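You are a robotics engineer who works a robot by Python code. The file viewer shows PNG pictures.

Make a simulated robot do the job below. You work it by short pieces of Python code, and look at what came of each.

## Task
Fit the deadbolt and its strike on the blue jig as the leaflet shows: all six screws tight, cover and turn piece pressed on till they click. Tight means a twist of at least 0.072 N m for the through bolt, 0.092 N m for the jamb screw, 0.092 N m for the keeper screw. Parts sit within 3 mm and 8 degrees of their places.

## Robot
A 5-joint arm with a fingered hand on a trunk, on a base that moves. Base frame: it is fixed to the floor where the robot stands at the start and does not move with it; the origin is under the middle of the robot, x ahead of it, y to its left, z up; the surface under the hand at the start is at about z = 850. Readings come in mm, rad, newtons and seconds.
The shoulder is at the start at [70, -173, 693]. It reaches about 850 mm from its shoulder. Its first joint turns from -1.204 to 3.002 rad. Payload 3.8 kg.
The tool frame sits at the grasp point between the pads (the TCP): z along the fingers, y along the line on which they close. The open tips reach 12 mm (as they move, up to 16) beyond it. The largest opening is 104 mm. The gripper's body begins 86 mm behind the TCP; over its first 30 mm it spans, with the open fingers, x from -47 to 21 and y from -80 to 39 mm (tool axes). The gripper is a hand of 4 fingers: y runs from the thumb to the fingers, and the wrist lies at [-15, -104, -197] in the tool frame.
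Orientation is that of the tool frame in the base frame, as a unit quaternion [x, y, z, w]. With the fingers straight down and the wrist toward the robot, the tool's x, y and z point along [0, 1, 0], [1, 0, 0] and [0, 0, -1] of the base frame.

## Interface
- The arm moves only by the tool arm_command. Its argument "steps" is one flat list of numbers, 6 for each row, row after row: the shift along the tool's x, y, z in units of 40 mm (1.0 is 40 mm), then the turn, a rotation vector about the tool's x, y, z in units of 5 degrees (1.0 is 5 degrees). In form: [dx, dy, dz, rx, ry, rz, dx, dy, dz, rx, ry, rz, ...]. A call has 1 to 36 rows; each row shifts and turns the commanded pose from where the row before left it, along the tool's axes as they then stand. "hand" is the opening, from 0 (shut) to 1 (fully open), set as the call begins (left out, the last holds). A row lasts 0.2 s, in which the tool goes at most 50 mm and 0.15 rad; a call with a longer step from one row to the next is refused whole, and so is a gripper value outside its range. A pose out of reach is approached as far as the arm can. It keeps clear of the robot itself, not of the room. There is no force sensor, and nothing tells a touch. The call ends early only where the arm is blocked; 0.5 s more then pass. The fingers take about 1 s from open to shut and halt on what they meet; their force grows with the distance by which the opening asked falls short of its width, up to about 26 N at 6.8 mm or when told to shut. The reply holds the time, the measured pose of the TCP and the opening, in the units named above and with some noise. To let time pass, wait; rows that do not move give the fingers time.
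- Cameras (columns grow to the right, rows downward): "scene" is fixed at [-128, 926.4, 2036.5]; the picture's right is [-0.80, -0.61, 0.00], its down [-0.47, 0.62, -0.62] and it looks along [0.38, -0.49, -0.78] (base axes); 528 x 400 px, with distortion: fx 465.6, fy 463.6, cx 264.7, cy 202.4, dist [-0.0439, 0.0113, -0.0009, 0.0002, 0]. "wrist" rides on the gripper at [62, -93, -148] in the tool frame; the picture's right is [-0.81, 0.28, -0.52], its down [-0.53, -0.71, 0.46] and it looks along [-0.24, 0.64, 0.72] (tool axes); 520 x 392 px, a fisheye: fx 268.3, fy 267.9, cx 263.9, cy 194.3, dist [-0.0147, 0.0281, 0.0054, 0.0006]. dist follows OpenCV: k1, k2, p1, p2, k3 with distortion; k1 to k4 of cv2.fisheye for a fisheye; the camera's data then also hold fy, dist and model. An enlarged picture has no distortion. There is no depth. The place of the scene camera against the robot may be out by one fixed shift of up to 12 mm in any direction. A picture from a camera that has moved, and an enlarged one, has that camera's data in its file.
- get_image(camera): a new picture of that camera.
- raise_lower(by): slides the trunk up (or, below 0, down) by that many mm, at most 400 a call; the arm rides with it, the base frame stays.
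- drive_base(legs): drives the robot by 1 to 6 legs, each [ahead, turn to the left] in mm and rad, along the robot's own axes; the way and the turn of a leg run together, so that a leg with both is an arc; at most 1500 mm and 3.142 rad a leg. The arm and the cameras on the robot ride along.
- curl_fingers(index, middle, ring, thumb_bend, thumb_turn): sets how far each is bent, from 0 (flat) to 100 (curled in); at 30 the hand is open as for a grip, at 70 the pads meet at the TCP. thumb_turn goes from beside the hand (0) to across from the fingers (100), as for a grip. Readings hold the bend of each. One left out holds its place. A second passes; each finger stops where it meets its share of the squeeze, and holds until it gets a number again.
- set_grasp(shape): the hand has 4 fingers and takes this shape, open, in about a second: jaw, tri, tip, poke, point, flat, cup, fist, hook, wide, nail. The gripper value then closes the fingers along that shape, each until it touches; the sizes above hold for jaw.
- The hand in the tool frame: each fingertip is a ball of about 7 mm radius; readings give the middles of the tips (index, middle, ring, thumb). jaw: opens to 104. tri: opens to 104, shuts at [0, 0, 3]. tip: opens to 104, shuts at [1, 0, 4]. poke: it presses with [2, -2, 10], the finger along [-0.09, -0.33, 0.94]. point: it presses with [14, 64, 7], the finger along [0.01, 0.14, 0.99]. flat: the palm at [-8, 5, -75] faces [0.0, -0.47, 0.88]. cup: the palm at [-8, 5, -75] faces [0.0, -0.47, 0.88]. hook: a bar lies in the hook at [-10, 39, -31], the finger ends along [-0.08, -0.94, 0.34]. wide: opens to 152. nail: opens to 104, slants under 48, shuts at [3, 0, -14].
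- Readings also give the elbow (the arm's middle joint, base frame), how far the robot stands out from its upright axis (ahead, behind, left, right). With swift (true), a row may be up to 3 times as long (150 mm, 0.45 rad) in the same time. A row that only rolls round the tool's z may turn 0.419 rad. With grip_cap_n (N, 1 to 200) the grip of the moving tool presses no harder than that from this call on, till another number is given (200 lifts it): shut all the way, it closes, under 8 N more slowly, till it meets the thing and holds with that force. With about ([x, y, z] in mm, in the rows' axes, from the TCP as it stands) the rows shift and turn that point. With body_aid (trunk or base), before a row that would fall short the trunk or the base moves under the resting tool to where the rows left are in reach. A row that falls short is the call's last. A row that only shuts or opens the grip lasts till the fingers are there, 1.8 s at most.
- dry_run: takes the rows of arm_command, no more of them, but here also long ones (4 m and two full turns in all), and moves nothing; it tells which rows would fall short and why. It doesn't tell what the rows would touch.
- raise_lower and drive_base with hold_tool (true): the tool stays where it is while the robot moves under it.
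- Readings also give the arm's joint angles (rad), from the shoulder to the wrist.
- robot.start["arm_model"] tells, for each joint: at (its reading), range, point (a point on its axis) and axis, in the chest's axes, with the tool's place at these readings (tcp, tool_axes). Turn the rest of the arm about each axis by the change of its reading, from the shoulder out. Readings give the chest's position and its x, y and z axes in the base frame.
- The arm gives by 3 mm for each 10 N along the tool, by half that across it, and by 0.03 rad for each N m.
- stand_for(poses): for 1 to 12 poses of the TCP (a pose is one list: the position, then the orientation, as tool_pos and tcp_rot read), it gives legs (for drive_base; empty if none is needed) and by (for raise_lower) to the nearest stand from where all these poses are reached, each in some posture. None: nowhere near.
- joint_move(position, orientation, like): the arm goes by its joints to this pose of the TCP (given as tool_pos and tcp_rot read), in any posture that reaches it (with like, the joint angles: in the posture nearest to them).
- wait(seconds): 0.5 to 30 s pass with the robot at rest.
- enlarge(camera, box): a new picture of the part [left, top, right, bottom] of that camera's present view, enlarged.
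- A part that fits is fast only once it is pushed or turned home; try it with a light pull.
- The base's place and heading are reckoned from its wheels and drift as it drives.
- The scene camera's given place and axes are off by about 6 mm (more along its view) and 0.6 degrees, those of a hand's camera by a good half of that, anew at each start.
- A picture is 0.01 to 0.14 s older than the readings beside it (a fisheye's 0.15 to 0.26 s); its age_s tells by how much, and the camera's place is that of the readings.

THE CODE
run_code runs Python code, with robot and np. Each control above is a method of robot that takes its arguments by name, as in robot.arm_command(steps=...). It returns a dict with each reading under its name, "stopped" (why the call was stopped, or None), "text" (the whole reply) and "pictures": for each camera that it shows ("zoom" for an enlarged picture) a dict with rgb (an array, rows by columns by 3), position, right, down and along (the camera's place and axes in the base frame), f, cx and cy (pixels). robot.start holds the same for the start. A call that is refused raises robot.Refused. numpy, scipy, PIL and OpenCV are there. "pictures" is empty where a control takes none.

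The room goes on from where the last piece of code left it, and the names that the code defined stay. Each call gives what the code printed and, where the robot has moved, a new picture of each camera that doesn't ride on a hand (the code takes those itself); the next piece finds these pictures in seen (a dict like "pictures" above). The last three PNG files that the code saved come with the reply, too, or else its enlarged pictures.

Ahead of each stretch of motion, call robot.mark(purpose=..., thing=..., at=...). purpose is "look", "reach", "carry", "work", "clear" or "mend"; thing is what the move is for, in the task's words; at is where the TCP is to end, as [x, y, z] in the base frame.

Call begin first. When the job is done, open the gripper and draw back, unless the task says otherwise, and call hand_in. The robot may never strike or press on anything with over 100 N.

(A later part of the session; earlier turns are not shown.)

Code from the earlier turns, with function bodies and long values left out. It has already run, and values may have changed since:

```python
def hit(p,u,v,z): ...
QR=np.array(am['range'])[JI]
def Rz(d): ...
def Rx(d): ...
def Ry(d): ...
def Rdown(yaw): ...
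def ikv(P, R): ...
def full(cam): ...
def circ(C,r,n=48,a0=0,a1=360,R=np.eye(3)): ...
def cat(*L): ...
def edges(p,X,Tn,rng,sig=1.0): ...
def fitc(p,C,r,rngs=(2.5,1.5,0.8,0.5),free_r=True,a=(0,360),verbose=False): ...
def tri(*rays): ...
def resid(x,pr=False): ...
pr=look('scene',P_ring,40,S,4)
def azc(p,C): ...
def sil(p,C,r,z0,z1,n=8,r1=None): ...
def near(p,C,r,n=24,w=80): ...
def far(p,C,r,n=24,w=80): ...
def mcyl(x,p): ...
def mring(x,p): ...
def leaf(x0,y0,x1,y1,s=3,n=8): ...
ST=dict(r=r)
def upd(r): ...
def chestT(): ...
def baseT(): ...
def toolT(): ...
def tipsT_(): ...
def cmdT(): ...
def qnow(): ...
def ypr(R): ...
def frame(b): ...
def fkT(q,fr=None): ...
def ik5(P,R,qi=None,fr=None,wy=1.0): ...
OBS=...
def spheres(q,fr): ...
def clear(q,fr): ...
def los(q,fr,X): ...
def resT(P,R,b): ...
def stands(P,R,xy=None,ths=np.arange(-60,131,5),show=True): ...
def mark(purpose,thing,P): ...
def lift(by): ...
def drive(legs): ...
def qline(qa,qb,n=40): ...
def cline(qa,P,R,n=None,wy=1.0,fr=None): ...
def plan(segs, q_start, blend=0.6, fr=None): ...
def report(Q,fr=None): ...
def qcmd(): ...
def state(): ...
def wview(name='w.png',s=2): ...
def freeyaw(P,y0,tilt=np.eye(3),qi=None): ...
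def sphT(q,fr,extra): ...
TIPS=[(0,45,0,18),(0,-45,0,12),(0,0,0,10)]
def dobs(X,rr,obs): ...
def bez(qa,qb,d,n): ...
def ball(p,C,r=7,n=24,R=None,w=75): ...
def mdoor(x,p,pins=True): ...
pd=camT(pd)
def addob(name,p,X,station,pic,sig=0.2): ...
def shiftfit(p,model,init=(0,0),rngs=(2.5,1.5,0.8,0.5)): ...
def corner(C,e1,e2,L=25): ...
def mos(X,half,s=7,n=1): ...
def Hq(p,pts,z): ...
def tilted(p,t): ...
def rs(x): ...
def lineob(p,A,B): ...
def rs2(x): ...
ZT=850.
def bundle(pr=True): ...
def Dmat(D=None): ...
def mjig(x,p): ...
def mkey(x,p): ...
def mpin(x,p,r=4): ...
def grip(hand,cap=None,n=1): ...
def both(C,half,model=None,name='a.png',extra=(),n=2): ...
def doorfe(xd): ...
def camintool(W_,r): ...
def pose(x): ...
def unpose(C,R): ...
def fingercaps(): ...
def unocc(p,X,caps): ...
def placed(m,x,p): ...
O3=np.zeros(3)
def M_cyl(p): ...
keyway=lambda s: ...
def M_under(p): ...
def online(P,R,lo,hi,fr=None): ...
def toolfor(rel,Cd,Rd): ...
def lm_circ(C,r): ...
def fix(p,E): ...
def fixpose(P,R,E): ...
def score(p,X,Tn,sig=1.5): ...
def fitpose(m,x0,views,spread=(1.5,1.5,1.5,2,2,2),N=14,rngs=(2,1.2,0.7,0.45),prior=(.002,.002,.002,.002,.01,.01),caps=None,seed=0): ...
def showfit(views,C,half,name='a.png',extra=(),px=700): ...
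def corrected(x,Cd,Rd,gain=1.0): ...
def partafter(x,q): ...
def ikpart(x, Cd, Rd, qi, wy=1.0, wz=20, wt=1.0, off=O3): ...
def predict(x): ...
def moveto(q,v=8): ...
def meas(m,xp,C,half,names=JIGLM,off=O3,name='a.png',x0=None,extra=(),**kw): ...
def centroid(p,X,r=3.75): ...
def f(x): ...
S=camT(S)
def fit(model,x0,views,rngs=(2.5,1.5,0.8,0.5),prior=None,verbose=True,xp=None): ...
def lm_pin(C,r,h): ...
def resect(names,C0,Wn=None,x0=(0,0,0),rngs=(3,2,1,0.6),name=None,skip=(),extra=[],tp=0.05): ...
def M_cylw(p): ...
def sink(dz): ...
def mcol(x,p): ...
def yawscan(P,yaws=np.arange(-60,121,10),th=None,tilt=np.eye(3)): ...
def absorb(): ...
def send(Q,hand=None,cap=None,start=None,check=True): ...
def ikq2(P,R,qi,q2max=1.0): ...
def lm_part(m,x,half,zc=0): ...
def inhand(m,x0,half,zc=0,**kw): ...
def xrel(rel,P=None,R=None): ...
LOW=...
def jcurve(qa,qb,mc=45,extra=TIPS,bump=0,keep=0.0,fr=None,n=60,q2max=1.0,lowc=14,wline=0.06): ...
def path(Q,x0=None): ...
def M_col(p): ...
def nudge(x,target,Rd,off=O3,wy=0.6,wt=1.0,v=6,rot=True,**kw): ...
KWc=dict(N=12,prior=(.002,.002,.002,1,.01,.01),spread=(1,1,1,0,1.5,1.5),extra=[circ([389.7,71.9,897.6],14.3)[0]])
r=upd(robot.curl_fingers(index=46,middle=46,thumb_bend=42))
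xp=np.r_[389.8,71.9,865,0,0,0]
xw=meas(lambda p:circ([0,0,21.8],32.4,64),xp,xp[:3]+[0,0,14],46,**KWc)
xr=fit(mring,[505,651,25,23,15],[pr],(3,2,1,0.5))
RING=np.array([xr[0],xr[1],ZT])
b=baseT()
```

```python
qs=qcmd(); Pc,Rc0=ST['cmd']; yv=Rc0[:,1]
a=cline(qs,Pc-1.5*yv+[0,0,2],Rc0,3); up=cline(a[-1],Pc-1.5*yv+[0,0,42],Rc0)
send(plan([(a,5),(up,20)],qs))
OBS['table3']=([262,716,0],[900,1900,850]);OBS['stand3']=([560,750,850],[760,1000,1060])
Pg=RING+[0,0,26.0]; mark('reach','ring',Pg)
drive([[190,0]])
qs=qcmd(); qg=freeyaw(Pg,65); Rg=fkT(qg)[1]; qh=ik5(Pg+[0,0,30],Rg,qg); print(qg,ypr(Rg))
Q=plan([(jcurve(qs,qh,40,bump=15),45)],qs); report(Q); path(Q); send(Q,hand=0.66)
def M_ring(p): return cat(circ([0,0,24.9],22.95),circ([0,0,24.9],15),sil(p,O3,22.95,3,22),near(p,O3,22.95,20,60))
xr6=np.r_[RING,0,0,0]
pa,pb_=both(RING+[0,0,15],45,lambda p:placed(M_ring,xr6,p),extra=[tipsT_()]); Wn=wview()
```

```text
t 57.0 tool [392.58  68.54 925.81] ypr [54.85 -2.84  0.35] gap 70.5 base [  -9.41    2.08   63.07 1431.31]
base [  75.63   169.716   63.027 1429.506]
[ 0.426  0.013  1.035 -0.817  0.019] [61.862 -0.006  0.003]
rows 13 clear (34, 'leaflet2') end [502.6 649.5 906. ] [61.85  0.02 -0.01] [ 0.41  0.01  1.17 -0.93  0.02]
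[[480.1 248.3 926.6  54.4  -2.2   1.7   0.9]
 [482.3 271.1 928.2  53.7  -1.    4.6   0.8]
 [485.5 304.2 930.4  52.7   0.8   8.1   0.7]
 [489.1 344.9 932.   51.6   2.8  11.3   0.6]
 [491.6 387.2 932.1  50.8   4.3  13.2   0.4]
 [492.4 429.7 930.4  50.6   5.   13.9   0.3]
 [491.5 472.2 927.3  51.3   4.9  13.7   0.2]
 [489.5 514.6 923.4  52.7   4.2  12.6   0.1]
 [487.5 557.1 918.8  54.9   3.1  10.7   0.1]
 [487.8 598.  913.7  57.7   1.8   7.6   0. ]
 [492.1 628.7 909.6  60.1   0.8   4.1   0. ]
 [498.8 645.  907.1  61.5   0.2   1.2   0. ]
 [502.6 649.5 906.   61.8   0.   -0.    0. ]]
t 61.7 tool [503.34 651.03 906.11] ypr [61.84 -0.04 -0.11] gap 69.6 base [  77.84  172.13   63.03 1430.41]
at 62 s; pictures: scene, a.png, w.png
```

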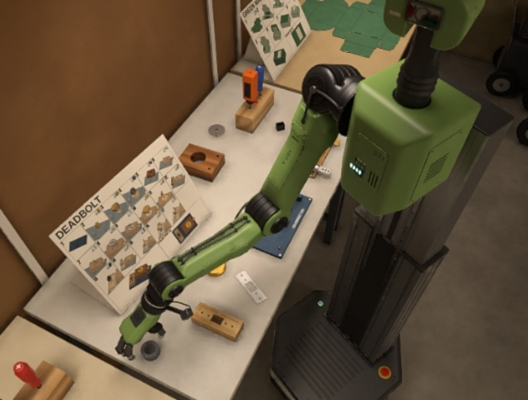

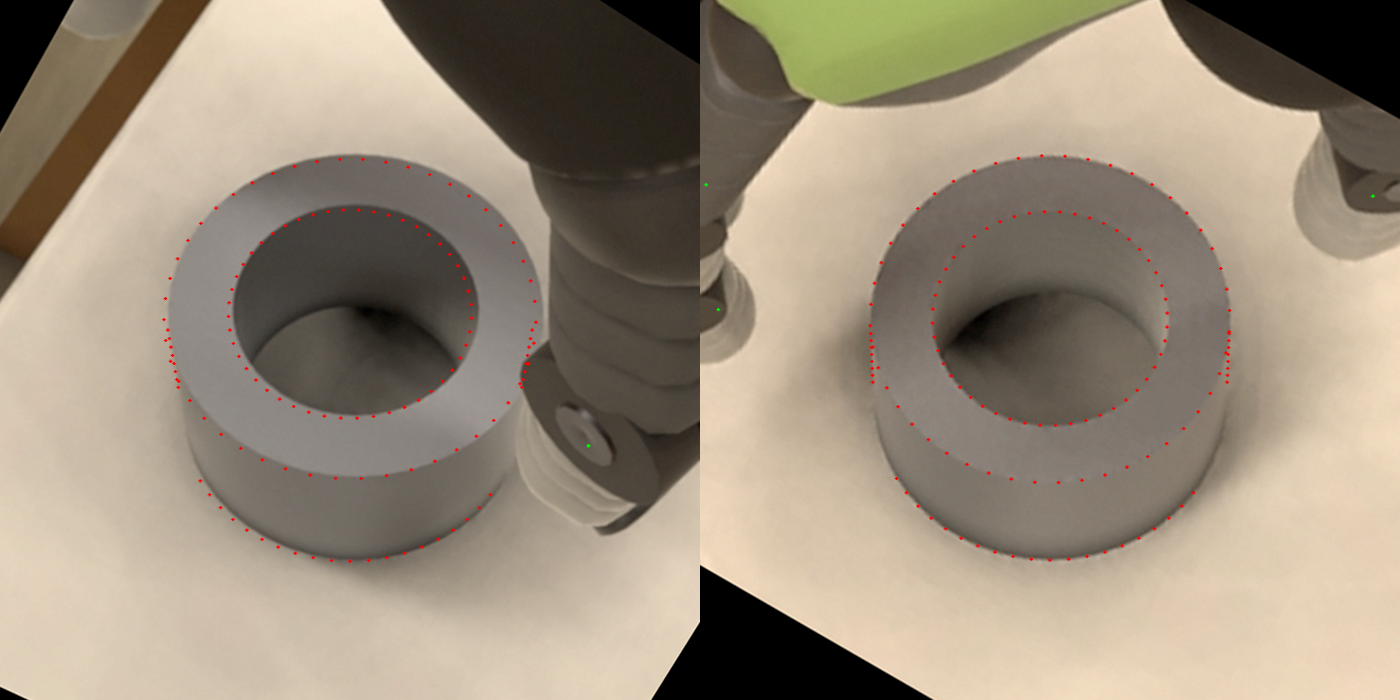

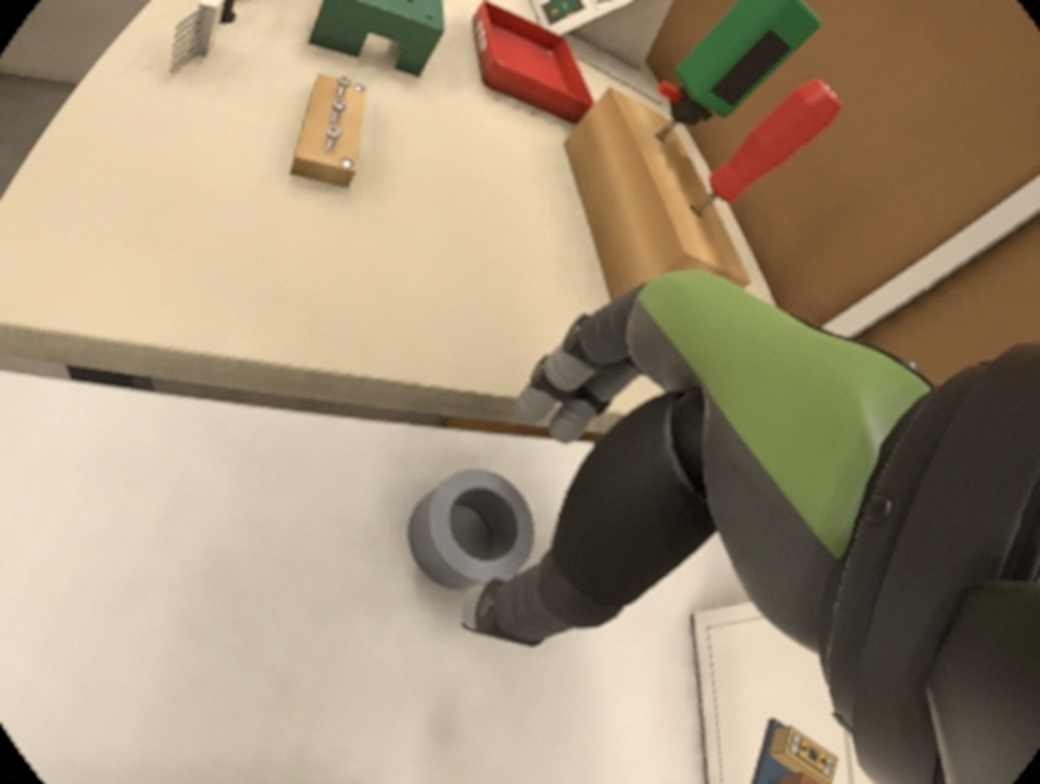

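```python
qs=ik5(*ST['cmd'],qnow()); off=toolT()[0]-ST['cmd'][0]
Pg=RING+[0.5,-0.2,24.2]; qg=freeyaw(Pg-off*[1,1,0]+Rg[:,1]*1.0,62,qi=qs)
send(plan([(cline(qs,*fkT(qg)),14)],qs)); grip(0.0,cap=8)
rel=inhand(M_ring,xr6,34,14,N=5,prior=(.01,.01,.3,1,.05,.05),spread=(1,1,1,0,1,1))
xd=fit(lambda x,p:mdoor([x[0],x[1],893,*x[2:]],p),[716.5,22.6,2.6,135,100,7.5,27,-50.5,32],[pd],(3,2,1,0.5)); xd=np.r_[xd[:2],893,xd[2:]]
def best(P,R,xy,q2max=1.0,show=4,ths=np.arange(-40,131,3.),hmax=1470,hmin=900):
    o=[(b,q) for b,q in stands(P,R,xy=xy,ths=ths,show=False) if q[1]<q2max and hmin<b[3]<hmax and np.all(q>QR[:,0]+0.08) and np.all(q<QR[:,1]-0.08)]
    return ' '.join(f'{b[2]:.0f}/{b[3]:.0f}/{q[1]:.2f}' for b,q in o[::max(1,len(o)//show)])
b0=np.array([-8.5,1.5]); hd=Rz(63.03)[:2,0]
tasks={'door pick':([716,23,880],92.5),'door place':([390,79,920],0),'latch pick':([425,-122,880],90),'latch place':([390,-5,912],0),'tail pick':([471,-295,905],90),'tail place':([390,72,945],90),'plate pick':([755,-158,862],-10),'bolt pick':([471,-123,896],10),'bolt place':([390,72,950],30),'driver':([665,-257,1050],10)}
for s_ in (0,-100,-200,-300):
    xy=b0+s_*hd; print('base',xy.round(0))
    for k,(P,y) in tasks.items(): print('  ',k,best(P,Rdown(y),xy))
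```

```text
t 63.2 tool [504.09 649.15 873.81] ypr [61.73  0.    0.  ] gap 69.6 base [  77.75  172.15   63.03 1430.41]
t 65.1 tool [504.16 649.03 873.91] ypr [61.73  0.    0.  ] gap 35.7 base [  77.73  172.05   63.03 1430.41]
[[9.1, 22.4, 3.9], [-9.3, 20.1, 3.8], [-24.2, -7.6, -56.4], [-0.1, -32.6, 3.6]] [58.0, 60.0, 96.0, 52.0, 100.0]
  score 0.535 [500.48 646.05 851.55  -0.     0.03   0.19]
  score 0.535 [500.53 646.11 851.43  -0.     0.07   0.21]
  score 0.534 [500.57 646.16 851.37  -0.     0.14   0.21]
rel [ 1.83 -4.37 22.36] [-61.73   0.18   0.06]
fit [716.39  22.67   2.56 135.15  99.88   7.64  26.83 -50.49  32.01] med 0.029
base [-8.  2.]
   door pick 
   door place 
   latch pick 
   latch place 
   tail pick 80/1413/0.68
   tail place 
   plate pick 14/1306/0.25 17/1365/0.29
   bolt pick -16/1457/-0.30 -13/1432/-0.28 -10/1399/-0.24 -7/1355/-0.21 -4/1287/-0.17
   bolt place 38/1355/0.14 41/1380/0.22 44/1388/0.30 47/1388/0.39 50/1382/0.49
   driver 
base [-54. -88.]
   door pick 
   door place 71/1322/0.71 80/1389/0.80 89/1431/0.85 98/1456/0.86
   latch pick 74/1460/0.95
   latch place 65/1331/0.84 68/1344/0.90 71/1354/0.95
   tail pick 77/1453/0.83 80/1454/0.78 83/1452/0.73 86/1447/0.69
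   tail place 
   plate pick 26/1070/0.40 26/1202/0.38 29/1298/0.40 32/1341/0.44
   bolt pick 17/1295/0.09 20/1400/0.13 23/1445/0.18 26/1469/0.22 47/1469/0.61 50/1454/0.71 53/1431/0.84
   bolt place 47/1275/0.21 53/1375/0.34 59/1409/0.48 65/1419/0.64 71/1412/0.85
   driver 
base [ -99. -177.]
   door pick 
   door place 74/1329/0.64 77/1370/0.66 80/1403/0.68 83/1432/0.69 86/1457/0.69
   latch pick 83/1463/0.96
   latch place 65/1313/0.64 71/1373/0.71 77/1416/0.75 83/1447/0.78
   tail pick 77/1454/0.96 80/1459/0.91 83/1462/0.86 86/1464/0.81 89/1463/0.76 92/1458/0.72
   tail place 
   plate pick 41/1079/0.59 41/1201/0.55 44/1009/0.66 44/1263/0.58 47/971/0.73 50/945/0.80
   bolt pick 32/1278/0.25 38/1385/0.34 44/1437/0.42 50/1466/0.51
   bolt place 56/1323/0.30 59/1379/0.35 62/1415/0.40 65/1441/0.45 68/1461/0.50
   driver -7/1249/-0.23 -4/1370/-0.17 20/952/0.28 26/948/0.40 32/944/0.52
base [-145. -266.]
   door pick 
   door place 77/1303/0.63 80/1365/0.64 83/1411/0.64 86/1449/0.65
   latch pick 92/1455/0.99 95/1467/0.93
   latch place 68/1275/0.60 71/1334/0.62 74/1377/0.64 77/1412/0.65 80/1442/0.67 83/1468/0.67
   tail pick 86/1450/0.96 89/1453/0.91 92/1454/0.86 95/1452/0.81
   tail place 
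   plate pick 65/1065/0.96
   bolt pick 41/1190/0.32 44/1296/0.36 47/1354/0.40 50/1396/0.43 53/1428/0.46 56/1454/0.49
   bolt place 62/1334/0.34 65/1399/0.38 68/1444/0.41
   driver 17/1157/0.10 26/1062/0.28 35/1023/0.47 44/1000/0.66 53/989/0.85
at 65 s; pictures: scene, b.png
```

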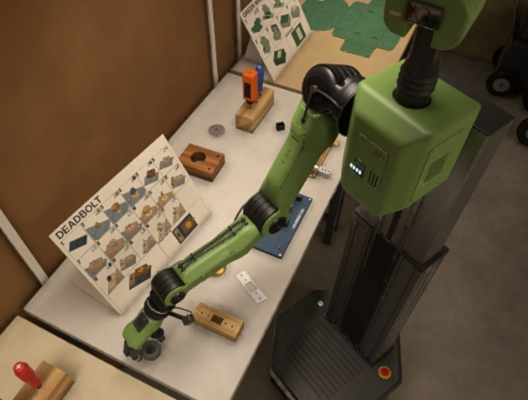

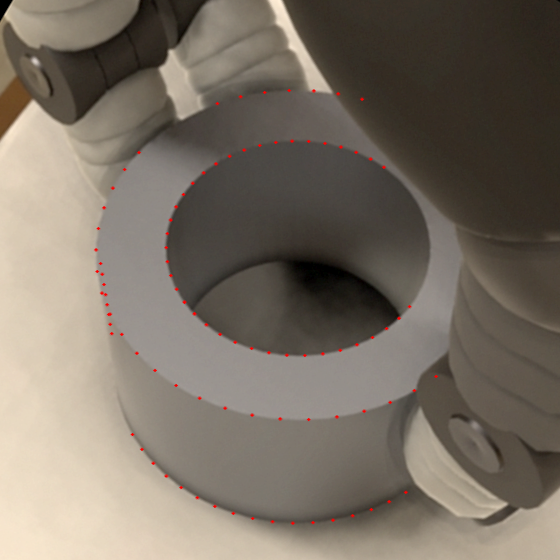

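```python
LEG=np.array([hit(S,280+235/5,150+470/5,0)[:2],hit(S,280+280/5,150+402/5,0)[:2]]); print(LEG)
def baseok(v,w,th):
    R=Rz(th)[:2,:2]; c=np.array([v,w])
    if np.linalg.norm(LEG-c,axis=1).min()<365: return False
    col=np.array([[-272,135],[-272,-135],[-90,135],[-90,-135]])@R.T+c
    return col[:,0].max()<240
def scan(P,R,vs=np.arange(-150,201,50),ws=np.arange(200,-401,-50),hmax=1460,hmin=1150,ths=np.arange(-30,141,4.)):
    P=np.array(P,float); out={}
    hs=np.arange(hmin,hmax+1,6.)
    for th in ths:
        Rb=Rz(th); G=np.array([[v,w] for v in vs for w in ws]); Pc=(P-np.c_[G,np.zeros(len(G))])@Rb
        q,res,e,ok=ikv((Pc[:,None]-np.outer(hs,[0,0,1])).reshape(-1,3),Rb.T@R)
        ok&=np.all((q>QR[:,0]+0.08)&(q<QR[:,1]-0.08),1)&(q[:,2]>0.6); q=q.reshape(len(G),-1,5);res=res.reshape(len(G),-1);ok=ok.reshape(len(G),-1)
        for g,i in zip(*np.where(ok[:,:-1]&ok[:,1:]&(res[:,:-1]*res[:,1:]<0))):
            if baseok(*G[g],th) and (tuple(G[g]) not in out or abs(q[g,i,1])<out[tuple(G[g])][0]): out[tuple(G[g])]=(abs(q[g,i,1]),th,hs[i])
    print('   v\\w '+''.join(f'{w:10d}' for w in ws))
    for v in vs[::-1]: print(f'{v:6d} '+''.join((f'{out[(v,w)][0]:.2f}/{out[(v,w)][1]:3.0f}'.rjust(10) if (v,w) in out else ' '*9+'.') for w in ws))
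for k in ('door pick','door place','latch pick','tail pick','tail place'):
    print(k); scan(tasks[k][0],Rdown(tasks[k][1]))
```

```text
[[ 321.383 -439.889]
 [ 308.519 -542.943]]
door pick
   v\w        200       150       100        50         0       -50      -100      -150      -200      -250      -300      -350      -400
   200          .         .         .         .         .         .         .         .         .         .         .         .         .
   150          .         .         .         .  1.39/ 66         .         .         .         .         .         .         .         .
   100          .  1.12/ 74  1.00/ 82  0.99/ 86  0.97/ 90  1.02/ 90  1.11/ 90         .         .         .         .         .         .
    50          .  1.44/ 62  1.18/ 78  1.15/ 82  1.12/ 86  1.11/ 90  1.12/ 94  1.11/ 98         .         .         .         .         .
     0          .         .         .  1.40/ 74  1.38/ 78  1.37/ 82  1.37/ 86  1.35/ 90  1.37/ 94  1.47/ 94         .         .         .
   -50          .         .         .         .         .         .         .         .         .         .         .         .         .
  -100          .         .         .         .         .         .         .         .         .         .         .         .         .
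  -150          .         .         .         .         .         .         .         .         .         .         .         .         .
door place
   v\w        200       150       100        50         0       -50      -100      -150      -200      -250      -300      -350      -400
   200          .         .         .         .         .         .         .         .         .         .         .         .         .
   150          .         .         .         .         .         .         .         .         .         .         .         .         .
   100          .         .         .         .         .         .         .         .         .         .         .         .         .
    50          .         .         .         .         .         .         .  0.75/102         .         .         .         .         .
     0          .         .         .         .         .         .  0.85/ 90  0.74/102  0.70/ 98  0.66/ 98         .         .         .
   -50   0.14/ 10  0.50/ 30         .         .  0.96/ 70  0.78/ 70  0.73/ 74  0.69/ 78  0.68/ 82  0.66/ 86  0.65/ 90  0.64/ 98  0.65/102
  -100   0.13/ 10  0.30/ 22  0.36/ 30  0.51/ 42  0.57/ 50  0.62/ 58  0.65/ 66  0.63/ 70  0.66/ 78  0.65/ 82  0.65/ 86  0.65/ 94  0.66/ 94
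  -150   0.12/ 10  0.21/ 18  0.29/ 26  0.44/ 38  0.51/ 46  0.57/ 54  0.56/ 58  0.60/ 66  0.61/ 70  0.62/ 74  0.64/ 82  0.66/ 86  0.67/ 94
latch pick
   v\w        200       150       100        50         0       -50      -100      -150      -200      -250      -300      -350      -400
   200          .         .         .         .         .         .         .         .         .         .         .         .         .
   150          .         .         .         .         .         .         .         .         .         .         .         .         .
   100          .         .         .         .         .         .         .         .         .         .         .         .         .
    50          .         .         .         .         .         .         .         .         .         .         .         .         .
     0          .         .         .         .         .         .         .         .  0.95/ 78  0.97/ 82         .         .         .
   -50          .         .         .         .         .         .         .  1.34/ 62  1.06/ 78  1.05/ 82  1.08/ 86  1.10/ 90  1.04/ 98
  -100          .         .         .  0.77/ 82         .         .  1.15/ 70  1.05/ 78  1.03/ 82  1.03/ 86  1.06/ 90  1.06/ 94  1.11/ 98
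  -150          .         .         .         .  0.89/ 82  0.85/ 86  0.98/ 82  0.97/ 86  1.03/ 86  1.03/ 90  1.04/ 94  1.06/ 98  0.99/106
tail pick
   v\w        200       150       100        50         0       -50      -100      -150      -200      -250      -300      -350      -400
   200          .         .         .         .         .         .         .         .         .         .         .         .         .
   150          .         .         .         .         .         .         .         .         .         .         .         .         .
   100          .         .         .         .         .         .         .         .         .         .         .         .         .
    50          .         .         .         .         .         .         .         .         .         .         .         .         .
     0          .         .         .         .         .         .         .         .         .         .         .         .         .
   -50          .         .         .         .         .         .         .         .         .  1.19/ 66  1.19/ 70  1.18/ 74  1.18/ 78
  -100          .         .         .         .         .         .         .  0.94/ 78  1.04/ 74  1.10/ 74  1.19/ 74  1.17/ 78  1.17/ 82
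  -150          .         .         .         .         .         .  1.21/ 66         .  0.99/ 82  0.96/ 86  0.94/ 90  1.07/ 86  1.08/ 90
tail place
   v\w        200       150       100        50         0       -50      -100      -150      -200      -250      -300      -350      -400
   200          .         .         .         .         .         .         .         .         .         .         .         .         .
   150          .         .         .         .         .         .         .         .         .         .         .         .         .
   100          .         .         .         .         .         .  0.83/ 82         .         .         .         .         .         .
    50          .         .         .         .         .  1.03/ 74  0.94/ 82  1.00/ 86         .         .         .         .         .
     0          .         .         .         .  1.47/ 58  1.12/ 74  1.17/ 78  1.23/ 82  1.18/ 90  1.27/ 94         .         .         .
   -50          .         .         .         .  1.31/ 66  1.36/ 70  1.23/ 78  1.30/ 82  1.39/ 86  1.31/ 94  1.33/ 98  1.31/106  1.37/110
  -100          .         .         .  1.35/ 62  1.36/ 66         .  1.32/ 78  1.33/ 82  1.41/ 86  1.31/ 94  1.37/ 98  1.31/106  1.39/110
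  -150          .         .  1.44/ 58         .  1.38/ 70  1.35/ 74  1.37/ 78  1.38/ 82  1.33/ 90  1.33/ 94  1.30/102  1.32/106  1.27/114
at 65 s; pictures: none, as the robot has not moved
```

```python
def Rt_(yaw,beta=0,alpha=0): return Rdown(yaw)@Ry(-beta)@Rx(alpha)   # beta>0: fingers lean toward tool -x
print(ypr(Rt_(90,15)))
def best(P,R,xy,q2max=1.15,show=5,ths=np.arange(-40,131,2.),hmax=1475,hmin=1100):
    o=[(b,q) for b,q in stands(P,R,xy=xy,ths=ths,show=False) if q[1]<q2max and hmin<b[3]<hmax and np.all(q>QR[:,0]+0.06) and np.all(q<QR[:,1]-0.06) and baseok(*b[:3])]
    return ' '.join(f'{b[2]:.0f}/{b[3]:.0f}/{q[1]:.2f}' for b,q in (o[::max(1,len(o)//show)]+o[-1:]))
T2={'ring place':([390,72,925],50,0),'ring place2':([390,72,925],65,0),'door pick10':([716,23,882],92.5,10),'door place10':([390,79,920],0,10),'door pick18':([716,23,882],92.5,18),'door place18':([390,79,920],0,18),'latch pick':([425,-122,880],90,0),'latch place':([390,-5,912],0,0),'latch pick8':([425,-122,880],90,8),'latch place8':([390,-5,912],0,8),'tail pick':([471,-295,905],90,15),'tail place':([390,72,960],90,15),'plate pick':([755,-158,862],20,0),'bolt pick':([471,-123,896],10,0),'bolt place':([390,72,975],55,0),'driver':([665,-257,1050],10,0)}
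for xy in ([0,-200],[30,-150],[50,-170]):
    print('base',xy)
    for k,(P,y,be) in T2.items(): print('  ',k,best(P,Rt_(y,be),xy))
```

```text
[90.    14.829 -0.   ]
base [0, -200]
   ring place 58/1285/0.10 64/1410/0.22 70/1438/0.33 76/1441/0.47 82/1427/0.65 88/1389/0.97 88/1389/0.97
   ring place2 38/1356/-0.32 40/1326/-0.29 42/1287/-0.26 44/1229/-0.23 88/1411/1.00 88/1411/1.00
   door pick10 100/1360/1.15 102/1362/1.11 104/1362/1.08 106/1359/1.06 106/1359/1.06
   door place10 96/1418/0.63 98/1441/0.62 100/1463/0.61 100/1463/0.61
   door pick18 96/1387/1.13 98/1394/1.09 100/1399/1.06 102/1403/1.03 104/1404/1.00 106/1403/0.98 106/1403/0.98
   door place18 98/1435/0.60 100/1462/0.58 100/1462/0.58
   latch pick 72/1412/1.10 74/1423/1.04 76/1435/0.99 78/1447/0.94 80/1459/0.89 82/1471/0.84 82/1471/0.84
   latch place 86/1337/0.77 90/1364/0.80 94/1386/0.81 98/1404/0.81 102/1419/0.81 106/1432/0.80 110/1443/0.78 112/1447/0.77
   latch pick8 66/1384/1.12 68/1399/1.06 70/1414/0.99 72/1429/0.93 74/1445/0.88 76/1461/0.82 76/1461/0.82
   latch place8 90/1374/0.70 92/1391/0.70 94/1407/0.70 96/1421/0.69 98/1435/0.68 100/1448/0.67 102/1460/0.66 104/1472/0.65 104/1472/0.65
   tail pick 52/1444/1.11 54/1456/1.06 56/1467/1.01 56/1467/1.01
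   tail place 86/1421/1.05 86/1421/1.05
   plate pick 
   bolt pick 44/1234/0.41 48/1285/0.51 52/1315/0.60 56/1335/0.69 60/1347/0.79 64/1353/0.90 68/1353/1.05 68/1353/1.05
   bolt place 52/1410/-0.04 52/1410/-0.04
   driver 
base [30, -150]
   ring place 58/1314/0.13 62/1364/0.22 66/1379/0.32 70/1379/0.43 74/1371/0.57 78/1355/0.75 78/1355/0.75
   ring place2 38/1309/-0.34 40/1278/-0.30 42/1235/-0.27 80/1351/1.10 80/1351/1.10
   door pick10 94/1399/1.11 96/1404/1.07 98/1409/1.04 100/1412/1.01 102/1414/0.98 104/1413/0.95 106/1411/0.92 106/1411/0.92
   door place10 98/1404/0.64 100/1423/0.63 102/1441/0.62 104/1458/0.61 106/1474/0.60 106/1474/0.60
   door pick18 88/1406/1.13 90/1417/1.09 92/1426/1.05 94/1434/1.01 96/1441/0.97 98/1447/0.94 100/1451/0.91 102/1452/0.89 104/1451/0.87 104/1451/0.87
   door place18 102/1453/0.57 104/1474/0.55 104/1474/0.55
   latch pick 72/1438/0.93 74/1449/0.88 76/1460/0.84 78/1471/0.79 78/1471/0.79
   latch place 
   latch pick8 60/1381/1.09 62/1395/1.03 64/1408/0.97 66/1422/0.92 68/1436/0.86 70/1451/0.81 72/1465/0.76 72/1465/0.76
   latch place8 94/1353/0.76 96/1364/0.76 98/1374/0.76 100/1384/0.75 102/1393/0.74 104/1401/0.73 106/1408/0.72 106/1408/0.72
   tail pick 46/1442/1.13 48/1452/1.08 50/1461/1.03 52/1471/0.99 52/1471/0.99
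   tail place 80/1409/0.90 80/1409/0.90
   plate pick 
   bolt pick 46/1298/0.60 48/1305/0.66 50/1309/0.73 52/1312/0.80 54/1312/0.88 56/1311/0.98 56/1311/0.98
   bolt place 46/1463/-0.14 48/1431/-0.11 50/1374/-0.07 74/1473/0.49 76/1454/0.59 78/1432/0.71 80/1403/0.91 80/1403/0.91
   driver -2/1398/-0.13 -2/1398/-0.13
base [50, -170]
   ring place 
   ring place2 42/1364/-0.32 44/1342/-0.29 46/1316/-0.26 48/1280/-0.22 82/1440/0.58 82/1440/0.58
   door pick10 94/1411/1.11 96/1418/1.07 98/1424/1.03 100/1430/1.00 102/1434/0.96 102/1434/0.96
   door place10 
   door pick18 88/1411/1.14 90/1423/1.09 92/1434/1.04 94/1445/1.00 96/1454/0.96 98/1462/0.93 100/1468/0.89 102/1472/0.87 102/1472/0.87
   door place18 
   latch pick 72/1425/0.93 74/1437/0.88 76/1449/0.83 78/1461/0.78 80/1473/0.74 80/1473/0.74
   latch place 
   latch pick8 60/1358/1.10 62/1373/1.04 64/1388/0.97 66/1404/0.91 68/1419/0.85 70/1435/0.79 72/1451/0.74 74/1468/0.69 74/1468/0.69
   latch place8 100/1361/0.71 102/1373/0.71 102/1373/0.71
   tail pick 46/1437/1.10 48/1447/1.05 50/1458/1.01 52/1468/0.96 52/1468/0.96
   tail place 46/1285/-0.33 46/1285/-0.33
   plate pick 
   bolt pick 
   bolt place 62/1393/0.12 66/1429/0.21 70/1436/0.31 74/1432/0.43 78/1420/0.58 82/1398/0.78 82/1398/0.78
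   driver 2/1449/-0.09 2/1449/-0.09
at 65 s; pictures: none, as the robot has not moved
```

```python
def arc(b,L_,dth,t=1.0):
    a=np.radians(dth)*t; ch=L_*t*(np.sin(a/2)/(a/2) if abs(a)>1e-6 else 1); d=Rz(b[2]+dth*t/2)[:2,0]*ch
    return np.array([b[0]+d[0],b[1]+d[1],b[2]+dth*t,b[3]])
def sweep(q,b,legs,extra=TIPS):
    worst=(1e9,);wl=1e9
    for L_,dth in legs:
        for t in np.linspace(0,1,15):
            bb=arc(b,L_,dth,t); c=clear(q,frame(bb)); X,rr=sphT(q,frame(bb),extra); wl=min(wl,dobs(X[-len(extra):],rr[-len(extra):],LOW).min())
            if c[0]<worst[0]: worst=c
            if not baseok(*bb[:3]): print('base!',bb)
        b=bb
    print('sweep',worst,'low',round(wl),'end',b.round(1)); return b
b=baseT(); b1=arc(b,-357,35.5); print(b1)
for y in (-10,0,10,20,30,40): print(y,[(round(bb[3]),q.round(2)) for bb,q in stands([390,72,925],Rdown(y),xy=b1[:2],ths=[b1[2]],show=False)])
for be in (8,12,16):
    for nm,P,y in (('pick',[716,23,882],92.5),('place',[390,79,920],0)): print(be,nm,[(round(bb[3]),q.round(2)) for bb,q in stands(P,Rt_(y,be),xy=b1[:2],ths=[b1[2]],show=False)])
```

```text
[  21.453 -174.729   98.533 1430.406]
-10 [(1425, array([-0.6 ,  0.64,  2.13, -1.83,  2.18]))]
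0 [(1405, array([-0.69,  0.72,  2.23, -1.77,  2.13]))]
10 [(1390, array([-0.79,  0.83,  2.3 , -1.68,  2.1 ]))]
20 [(1374, array([-0.91,  0.98,  2.36, -1.58,  2.13]))]
30 []
40 []
8 pick [(1384, array([-0.84,  1.11,  0.64,  0.74,  1.1 ]))]
8 place [(1418, array([-0.55,  0.64,  2.11, -1.86,  1.93]))]
12 pick [(1403, array([-0.8 ,  1.06,  0.65,  0.65,  1.01]))]
12 place [(1421, array([-0.5 ,  0.62,  2.07, -1.92,  1.85]))]
16 pick [(1421, array([-0.74,  1.02,  0.65,  0.58,  0.91]))]
16 place []
at 65 s; pictures: none, as the robot has not moved
```

```python
qs=qcmd(); Pc,Rc0=ST['cmd']; x0=xrel(rel,Pc,Rc0)
(bb,qf),=stands(np.array([389.7,71.9,902+rel[0][2]])-Rdown(12)@rel[0]*[1,1,0],Rdown(12),xy=b1[:2],ths=[b1[2]],show=False); print(bb,qf,fkT(qf)[0])
up=cline(qs,Pc+[0,0,15],Rc0); EX=[(0,0,10,26),(0,30,0,14),(0,-35,0,12)]
c=jcurve(up[-1],qf,40,extra=EX,bump=20,keep=10)
Q=plan([(up,16),(c,44)],qs); report(Q); path(Q)
sweep(qf,baseT(),[(-357,35.5)],EX)
```

```text
[np.float64(21.45315928522578), np.float64(-174.72892203136345), np.float64(98.53291063052077), np.float64(1391.3653019967355)] [-0.816  0.856  2.289 -1.637  2.105] [524.015 155.627 963.373]
rows 18 clear (33, 'leaflet2') end [524.  155.6 963.4] [-23.5   -0.01   0.01] [-0.82  0.86  2.29 -1.64  2.11]
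[[502.9 648.6 883.7  61.9   0.   -0.    0. ]
 [497.5 641.4 892.6  61.9   0.4   1.    0. ]
 [489.1 619.9 900.   61.    0.7   2.6   0. ]
 [483.4 584.  909.9  58.1   0.5   3.8   0. ]
 [480.8 543.  919.6  54.   -0.4   4.2   0.1]
 [479.3 501.8 928.4  49.1  -1.7   3.9   0.1]
 [477.7 460.5 936.9  43.5  -3.3   3.5   0.2]
 [476.  419.5 945.2  37.2  -5.    2.9   0.3]
 [474.6 380.2 952.7  30.2  -6.5   2.3   0.3]
 [474.2 344.5 959.1  23.1  -7.6   1.9   0.4]
 [475.5 312.  964.1  15.9  -8.2   1.7   0.5]
 [478.8 282.  967.8   8.6  -8.2   1.5   0.6]
 [484.3 253.7 970.    1.3  -7.5   1.4   0.6]
 [492.2 226.5 970.6  -5.9  -6.2   1.2   0.7]
 [502.3 200.3 969.5 -12.7  -4.3   0.9   0.8]
 [512.5 178.1 967.1 -18.3  -2.3   0.5   0.8]
 [520.6 162.1 964.7 -22.   -0.7   0.2   0.8]
 [524.  155.6 963.4 -23.5  -0.    0.    0.9]]
sweep (43, 'leaflet2') low 24 end [  21.5 -174.7   98.5 1430.4]
at 65 s; pictures: scene
```

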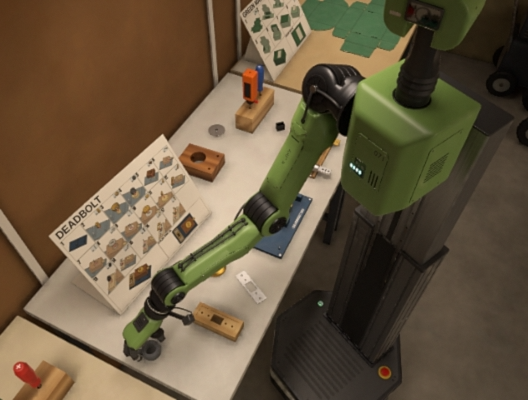

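```python
mark('carry','ring',[390,72,900]); send(Q)
drive([[-357,35.5]]); ST['cmd']=cmdT(); state(); print(ST['r']['text'])
Wn=wview()
pa,pb_=both(np.array([390,72,905.]),75,extra=[circ([389.7,71.9,897.6],14.3)[0],placed(M_ring,xrel(rel),S)[0]])
```

```text
t 69.2 tool [524.48 156.5  963.31] ypr [-23.59   0.05   0.15] gap 34.4 base [  78.02  171.99   63.03 1430.41]
base [  19.101 -174.469   97.65  1430.606]
t 71.7 tool [395.12  65.39 963.41] ypr [11.08  0.    0.16] gap 34.9 base [  19.1  -174.47   97.65 1430.61]
time_s: 71.7
tool_pos: [385.0, 138.0, 959.8]
tcp_rot: [0.557, 0.831, 0.001, -0.001]
finger_gap: 34.9
shape: tri
bend: [58.0, 61.0, 100.0, 55.0, 100.0]
fingertips: [[9.1, 22.4, 3.9], [-8.6, 18.6, 2.8], [-25.2, -4.1, -66.2], [0.1, -32.3, 2.9]]
joint angles: [-0.817, 0.859, 0.0, 2.29, 0.0, -1.635, 2.107]
elbow: [489.7, -99.9, 1252.3]
trunk travel left (down, up): [-879.0, 61.0]
robot x, y, heading: [59.2, -176.2, 1.905]
stands out: [272.0, 272.0, 309.0, 507.0]
chest position: [63.0, -170.6, 1427.0]
chest axes: [[-0.3239, 0.9461, -0.0011], [-0.9461, -0.3239, 0.0004], [0.0, 0.0012, 1.0]]
at 72 s; pictures: scene, w.png, a.png
```

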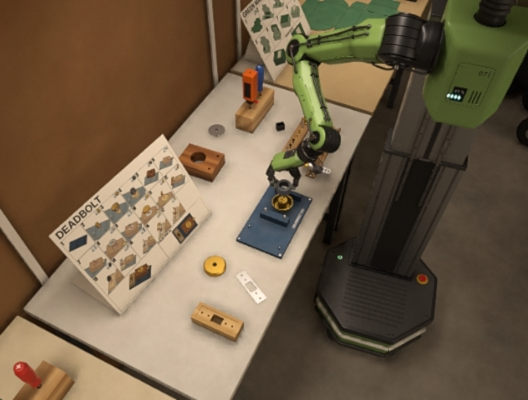

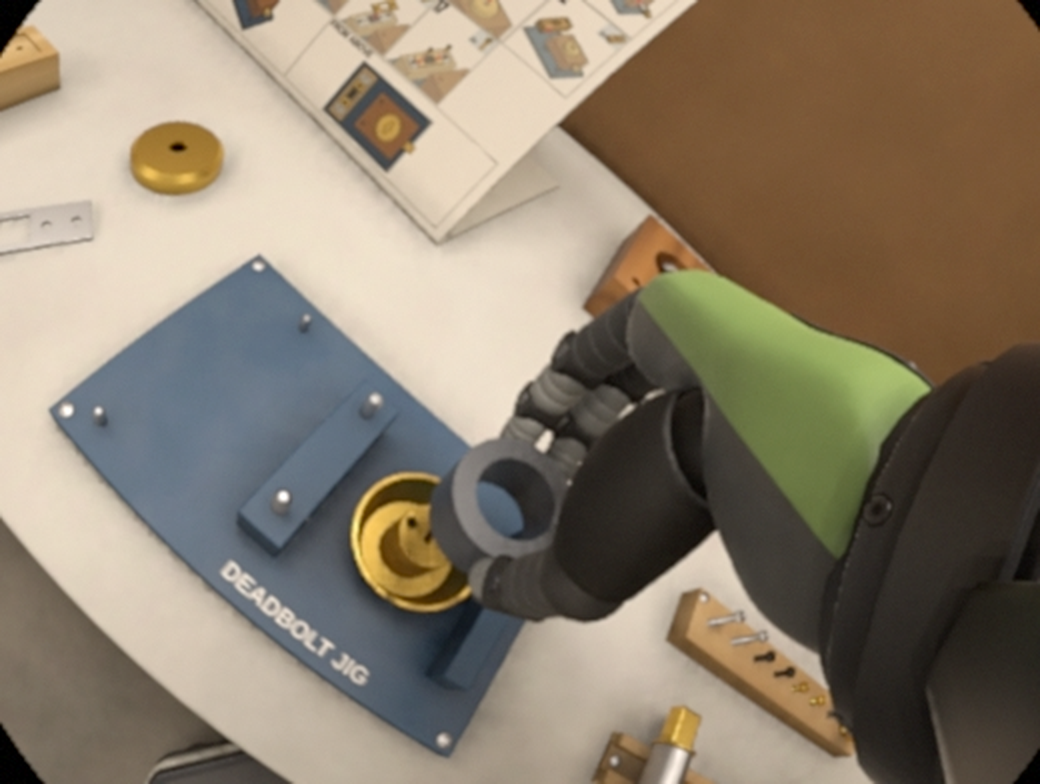

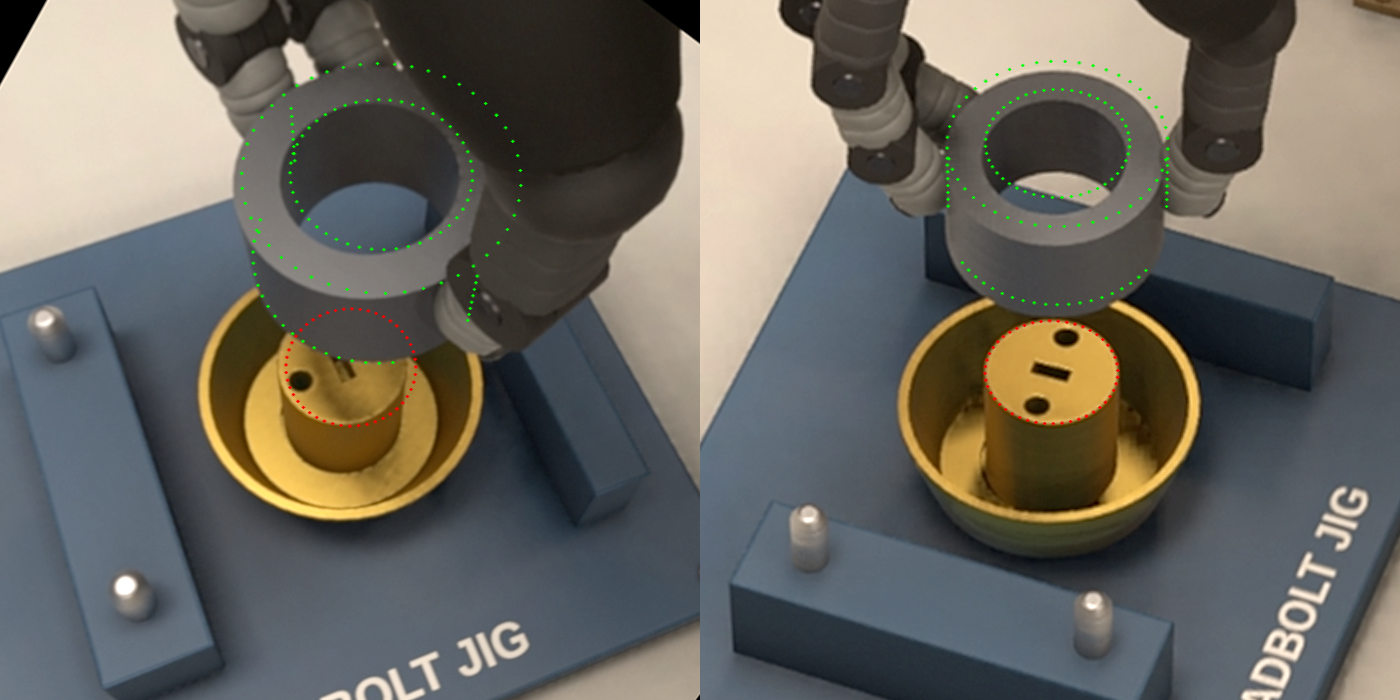

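```python
def M_ring(p): return cat(circ([0,0,24.9],22.95),circ([0,0,24.9],15),sil(p,O3,22.95,3,22,12),near(p,O3,22.95,20,60),far(p,O3,15,12,40))
KWr=dict(N=12,prior=(.002,.002,.002,1,.01,.01),spread=(1.5,1.5,1.5,0,2,2),extra=[circ([389.7,71.9,897.6],14.3)[0]])
xp=xrel(rel)+[1,1,-1,0,0,0]; xw=meas(M_ring,xp,xp[:3]+[0,0,12],34,x0=(1.5,1.5,0),**KWr)
qs=ik5(*ST['cmd'],qnow())
for z in (915,925,935,945):
    q=ikpart(xw,np.array([389.7,71.9,z]),Rz(xw[3]),qs,wy=0.02); print(partafter(xw,q).round(2),q.round(2),ypr(fkT(q)[1]))
```

```text
resect [ 1.22  1.43 -0.54  0.09 -0.03 -0.01] {'js1': [-0.0, -0.1], 'js2': [-0.0, 0.2], 'js3': [0.2, 0.1], 'pin0': [-0.2, -0.1], 'pin1': [-0.0, -0.1], 'pin2': [-0.1, 0.0], 'pin3': [0.3, 0.0]}
  score 0.475 [391.81  65.08 936.52 -50.64  -3.51  -1.53]
  score 0.470 [391.53  64.92 936.35 -50.64  -3.61  -0.85]
  score 0.423 [392.35  65.23 936.96 -50.64  -1.8   -0.88]
point [391.81  65.08 936.52]
[389.7   71.9  915.   -69.1   -0.01   0.06] [-0.68  0.7   2.2  -1.75  2.24] [-7.303 -0.386  3.919]
[389.7   71.9  925.   -62.68  -0.01   0.04] [-0.74  0.76  2.24 -1.7   2.22] [-0.885 -0.806  3.857]
[389.7   71.9  935.   -55.72  -0.01   0.02] [-0.81  0.84  2.29 -1.63  2.2 ] [ 6.077 -1.246  3.742]
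[389.7   71.9  945.   -49.14   0.    -0.  ] [-0.89  0.94  2.32 -1.56  2.22] [12.66  -1.648  3.587]
at 72 s; pictures: a.png
```

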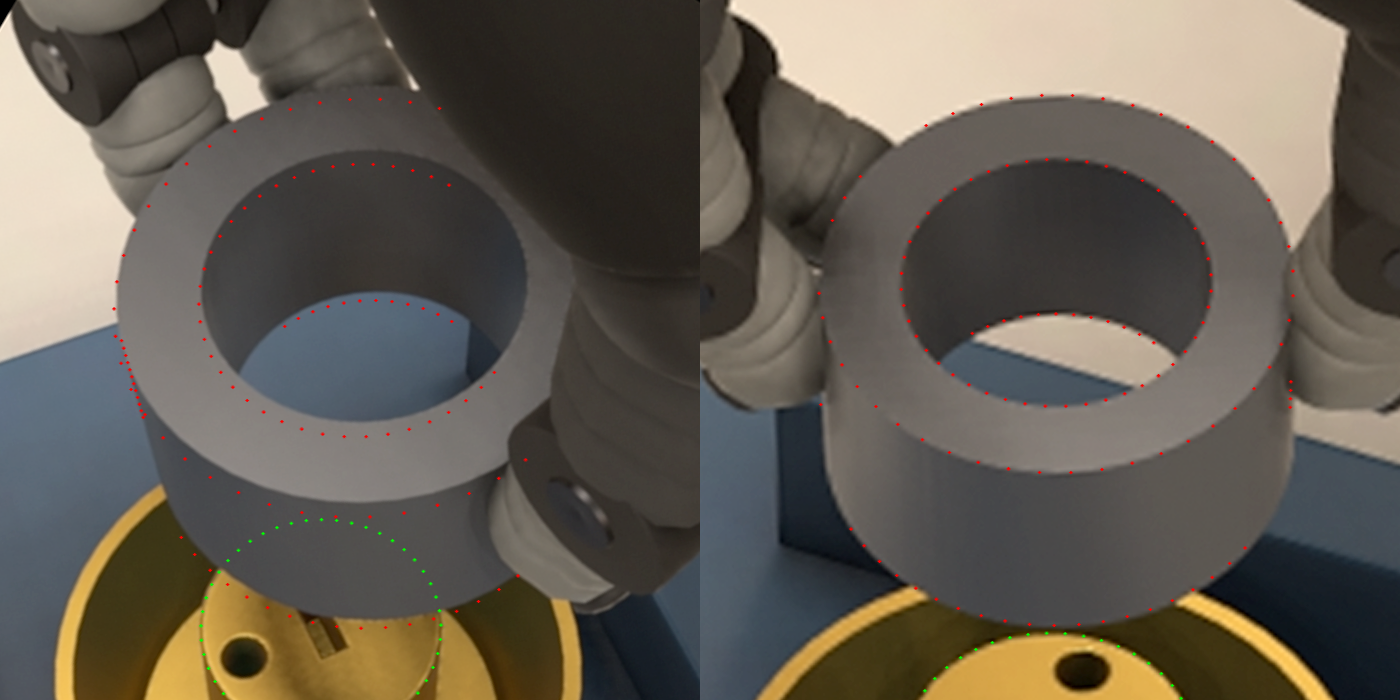

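```python
a,b=ST['views']
def sepfit(m,x0,**kw):
    out=[]
    for p in ST['views']:
        out.append(fitpose(m,x0,[p],prior=(.002,.002,1.0,1,.01,.01),spread=(1,1,0,0,2,2),N=6,**kw))
    for z in (0,24.9):
        pts=[pose(x)[0]+pose(x)[1]@[0,0,z] for x in out]; X,e=tri(*[(p['position'],X-p['position']) for p,X in zip(ST['views'],pts)]); print('tri',X,e)
    return out
o=sepfit(M_ring,np.r_[391,67,940,xw[3],-3.5,-1])
print(fixpose(*toolT(),ST['E'])[0], azc(a,xw[:3]),azc(b,xw[:3]))
```

```text
score 0.672 [390.76  64.92 939.67 -50.64  -3.37  -0.48]
  score 0.669 [390.65  64.91 939.77 -50.64  -3.39  -0.43]
  score 0.666 [390.55  64.93 939.89 -50.64  -3.42  -0.37]
  score 0.755 [390.37  67.91 940.   -50.64  -3.51  -0.79]
  score 0.754 [390.4   67.92 940.   -50.64  -3.48  -0.84]
  score 0.753 [390.42  67.93 939.99 -50.64  -3.46  -0.88]
tri [392.124  64.32  936.087] [np.float64(0.6052540890057448), np.float64(0.6052540890056622)]
tri [391.743  65.976 961.458] [np.float64(0.7631528215358424), np.float64(0.763152821535805)]
[393.904  63.975 963.95 ] 156.1935716318328 110.86220766660706
at 72 s; pictures: none, as the robot has not moved
```

```python
upd(robot.wait(seconds=1.0)); state()
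xw=meas(M_ring,np.r_[391,66,940,xw[3],-3.5,-1],xp[:3]+[0,0,12],34,**KWr); o=sepfit(M_ring,np.r_[391,67,940,xw[3],-3.5,-1]); print([p['age_s'] for p in ST['views']])
```

```text
t 72.7 tool [395.55  64.49 963.41] ypr [11.08  0.    0.16] gap 33.5 base [  18.77 -175.12   97.66 1431.01]
resect [ 1.99  0.76  1.19  0.13  0.   -0.02] {'js1': [-0.0, -0.0], 'js2': [-0.1, 0.3], 'js3': [0.4, 0.3], 'pin0': [-0.1, 0.1], 'pin1': [-0.0, -0.1], 'pin2': [-0.0, 0.0], 'pin3': [-0.1, -0.1]}
  score 0.693 [390.94  66.17 938.53 -50.64  -2.34  -0.84]
  score 0.688 [390.77  66.29 938.64 -50.64  -2.33  -0.56]
  score 0.688 [390.77  66.32 938.66 -50.64  -2.28  -0.58]
point [390.94  66.17 938.53]
  score 0.647 [390.31  65.98 939.58 -50.64  -3.33  -0.53]
  score 0.644 [390.22  66.01 939.7  -50.64  -3.32  -0.5 ]
  score 0.636 [390.13  66.01 939.83 -50.64  -3.34  -0.48]
  score 0.753 [390.29  67.47 940.01 -50.64  -2.16  -0.48]
  score 0.752 [390.29  67.47 940.   -50.64  -2.1   -0.5 ]
  score 0.752 [390.3   67.46 940.   -50.64  -2.15  -0.52]
tri [391.091  65.63  937.87 ] [np.float64(0.16828892866735126), np.float64(0.1682889286672904)]
tri [390.572  67.222 963.538] [np.float64(0.08750247184850435), np.float64(0.08750247184885798)]
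[0.22, 0.096]
at 73 s; pictures: scene, a.png
```

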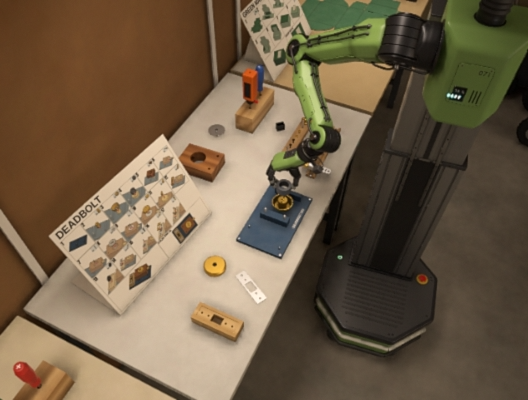

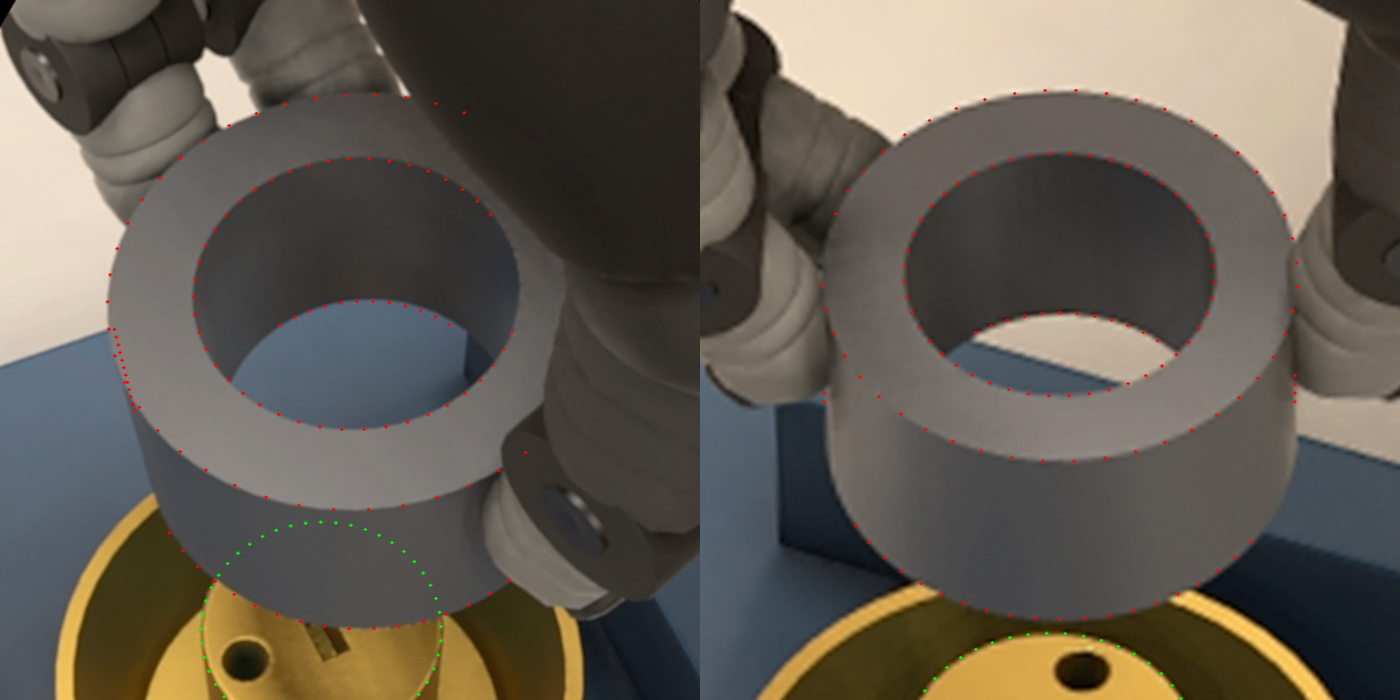

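```python
def settle(t=0.6): upd(robot.wait(seconds=t))
sink(32); xw[2]-=32; xw[4]=-2.8
xp=nudge(xw,[389.7,71.9,900.5],Rz(xw[3]),wy=0.02,v=8); settle()
def M_ring(p): return cat(circ([0,0,24.9],22.95),circ([0,0,24.9],15),sil(p,O3,22.95,3,22,12),near(p,O3,22.95,20,60),far(p,O3,15,12,40))
xw=meas(M_ring,xp,xp[:3]+[0,0,10],34,**KWr)
```

```text
t 73.7 tool [396.12  63.25 932.91] ypr [11.34 -0.    0.16] gap 33.8 base [  18.36 -175.14   97.66 1399.91]
expect [389.7   71.9  900.5  -60.81  -0.01   0.03] cmd [393.24  68.45 925.27] [-0.75  0.78  2.25 -1.7   2.19]
t 75.7 tool [394.13  67.62 926.51] ypr [ 1.02 -0.06  2.93] gap 33.9 base [  18.65 -175.2    97.66 1400.01]
resect [ 1.18  0.61  1.76  0.12 -0.04 -0.04] {'js1': [0.0, -0.1], 'js2': [-0.0, 0.2], 'js3': [0.4, 0.2], 'pin0': [-0.1, 0.1], 'pin1': [-0.0, -0.1], 'pin2': [-0.0, 0.0], 'pin3': [-0.0, -0.1]}
  score 0.651 [389.9   71.58 900.97 -60.81   1.02   0.58]
  score 0.649 [389.87  71.55 900.99 -60.81   0.95   0.69]
  score 0.649 [389.86  71.52 900.94 -60.81   0.94   0.75]
point [389.9   71.58 900.97]
at 76 s; pictures: scene, a.png
```

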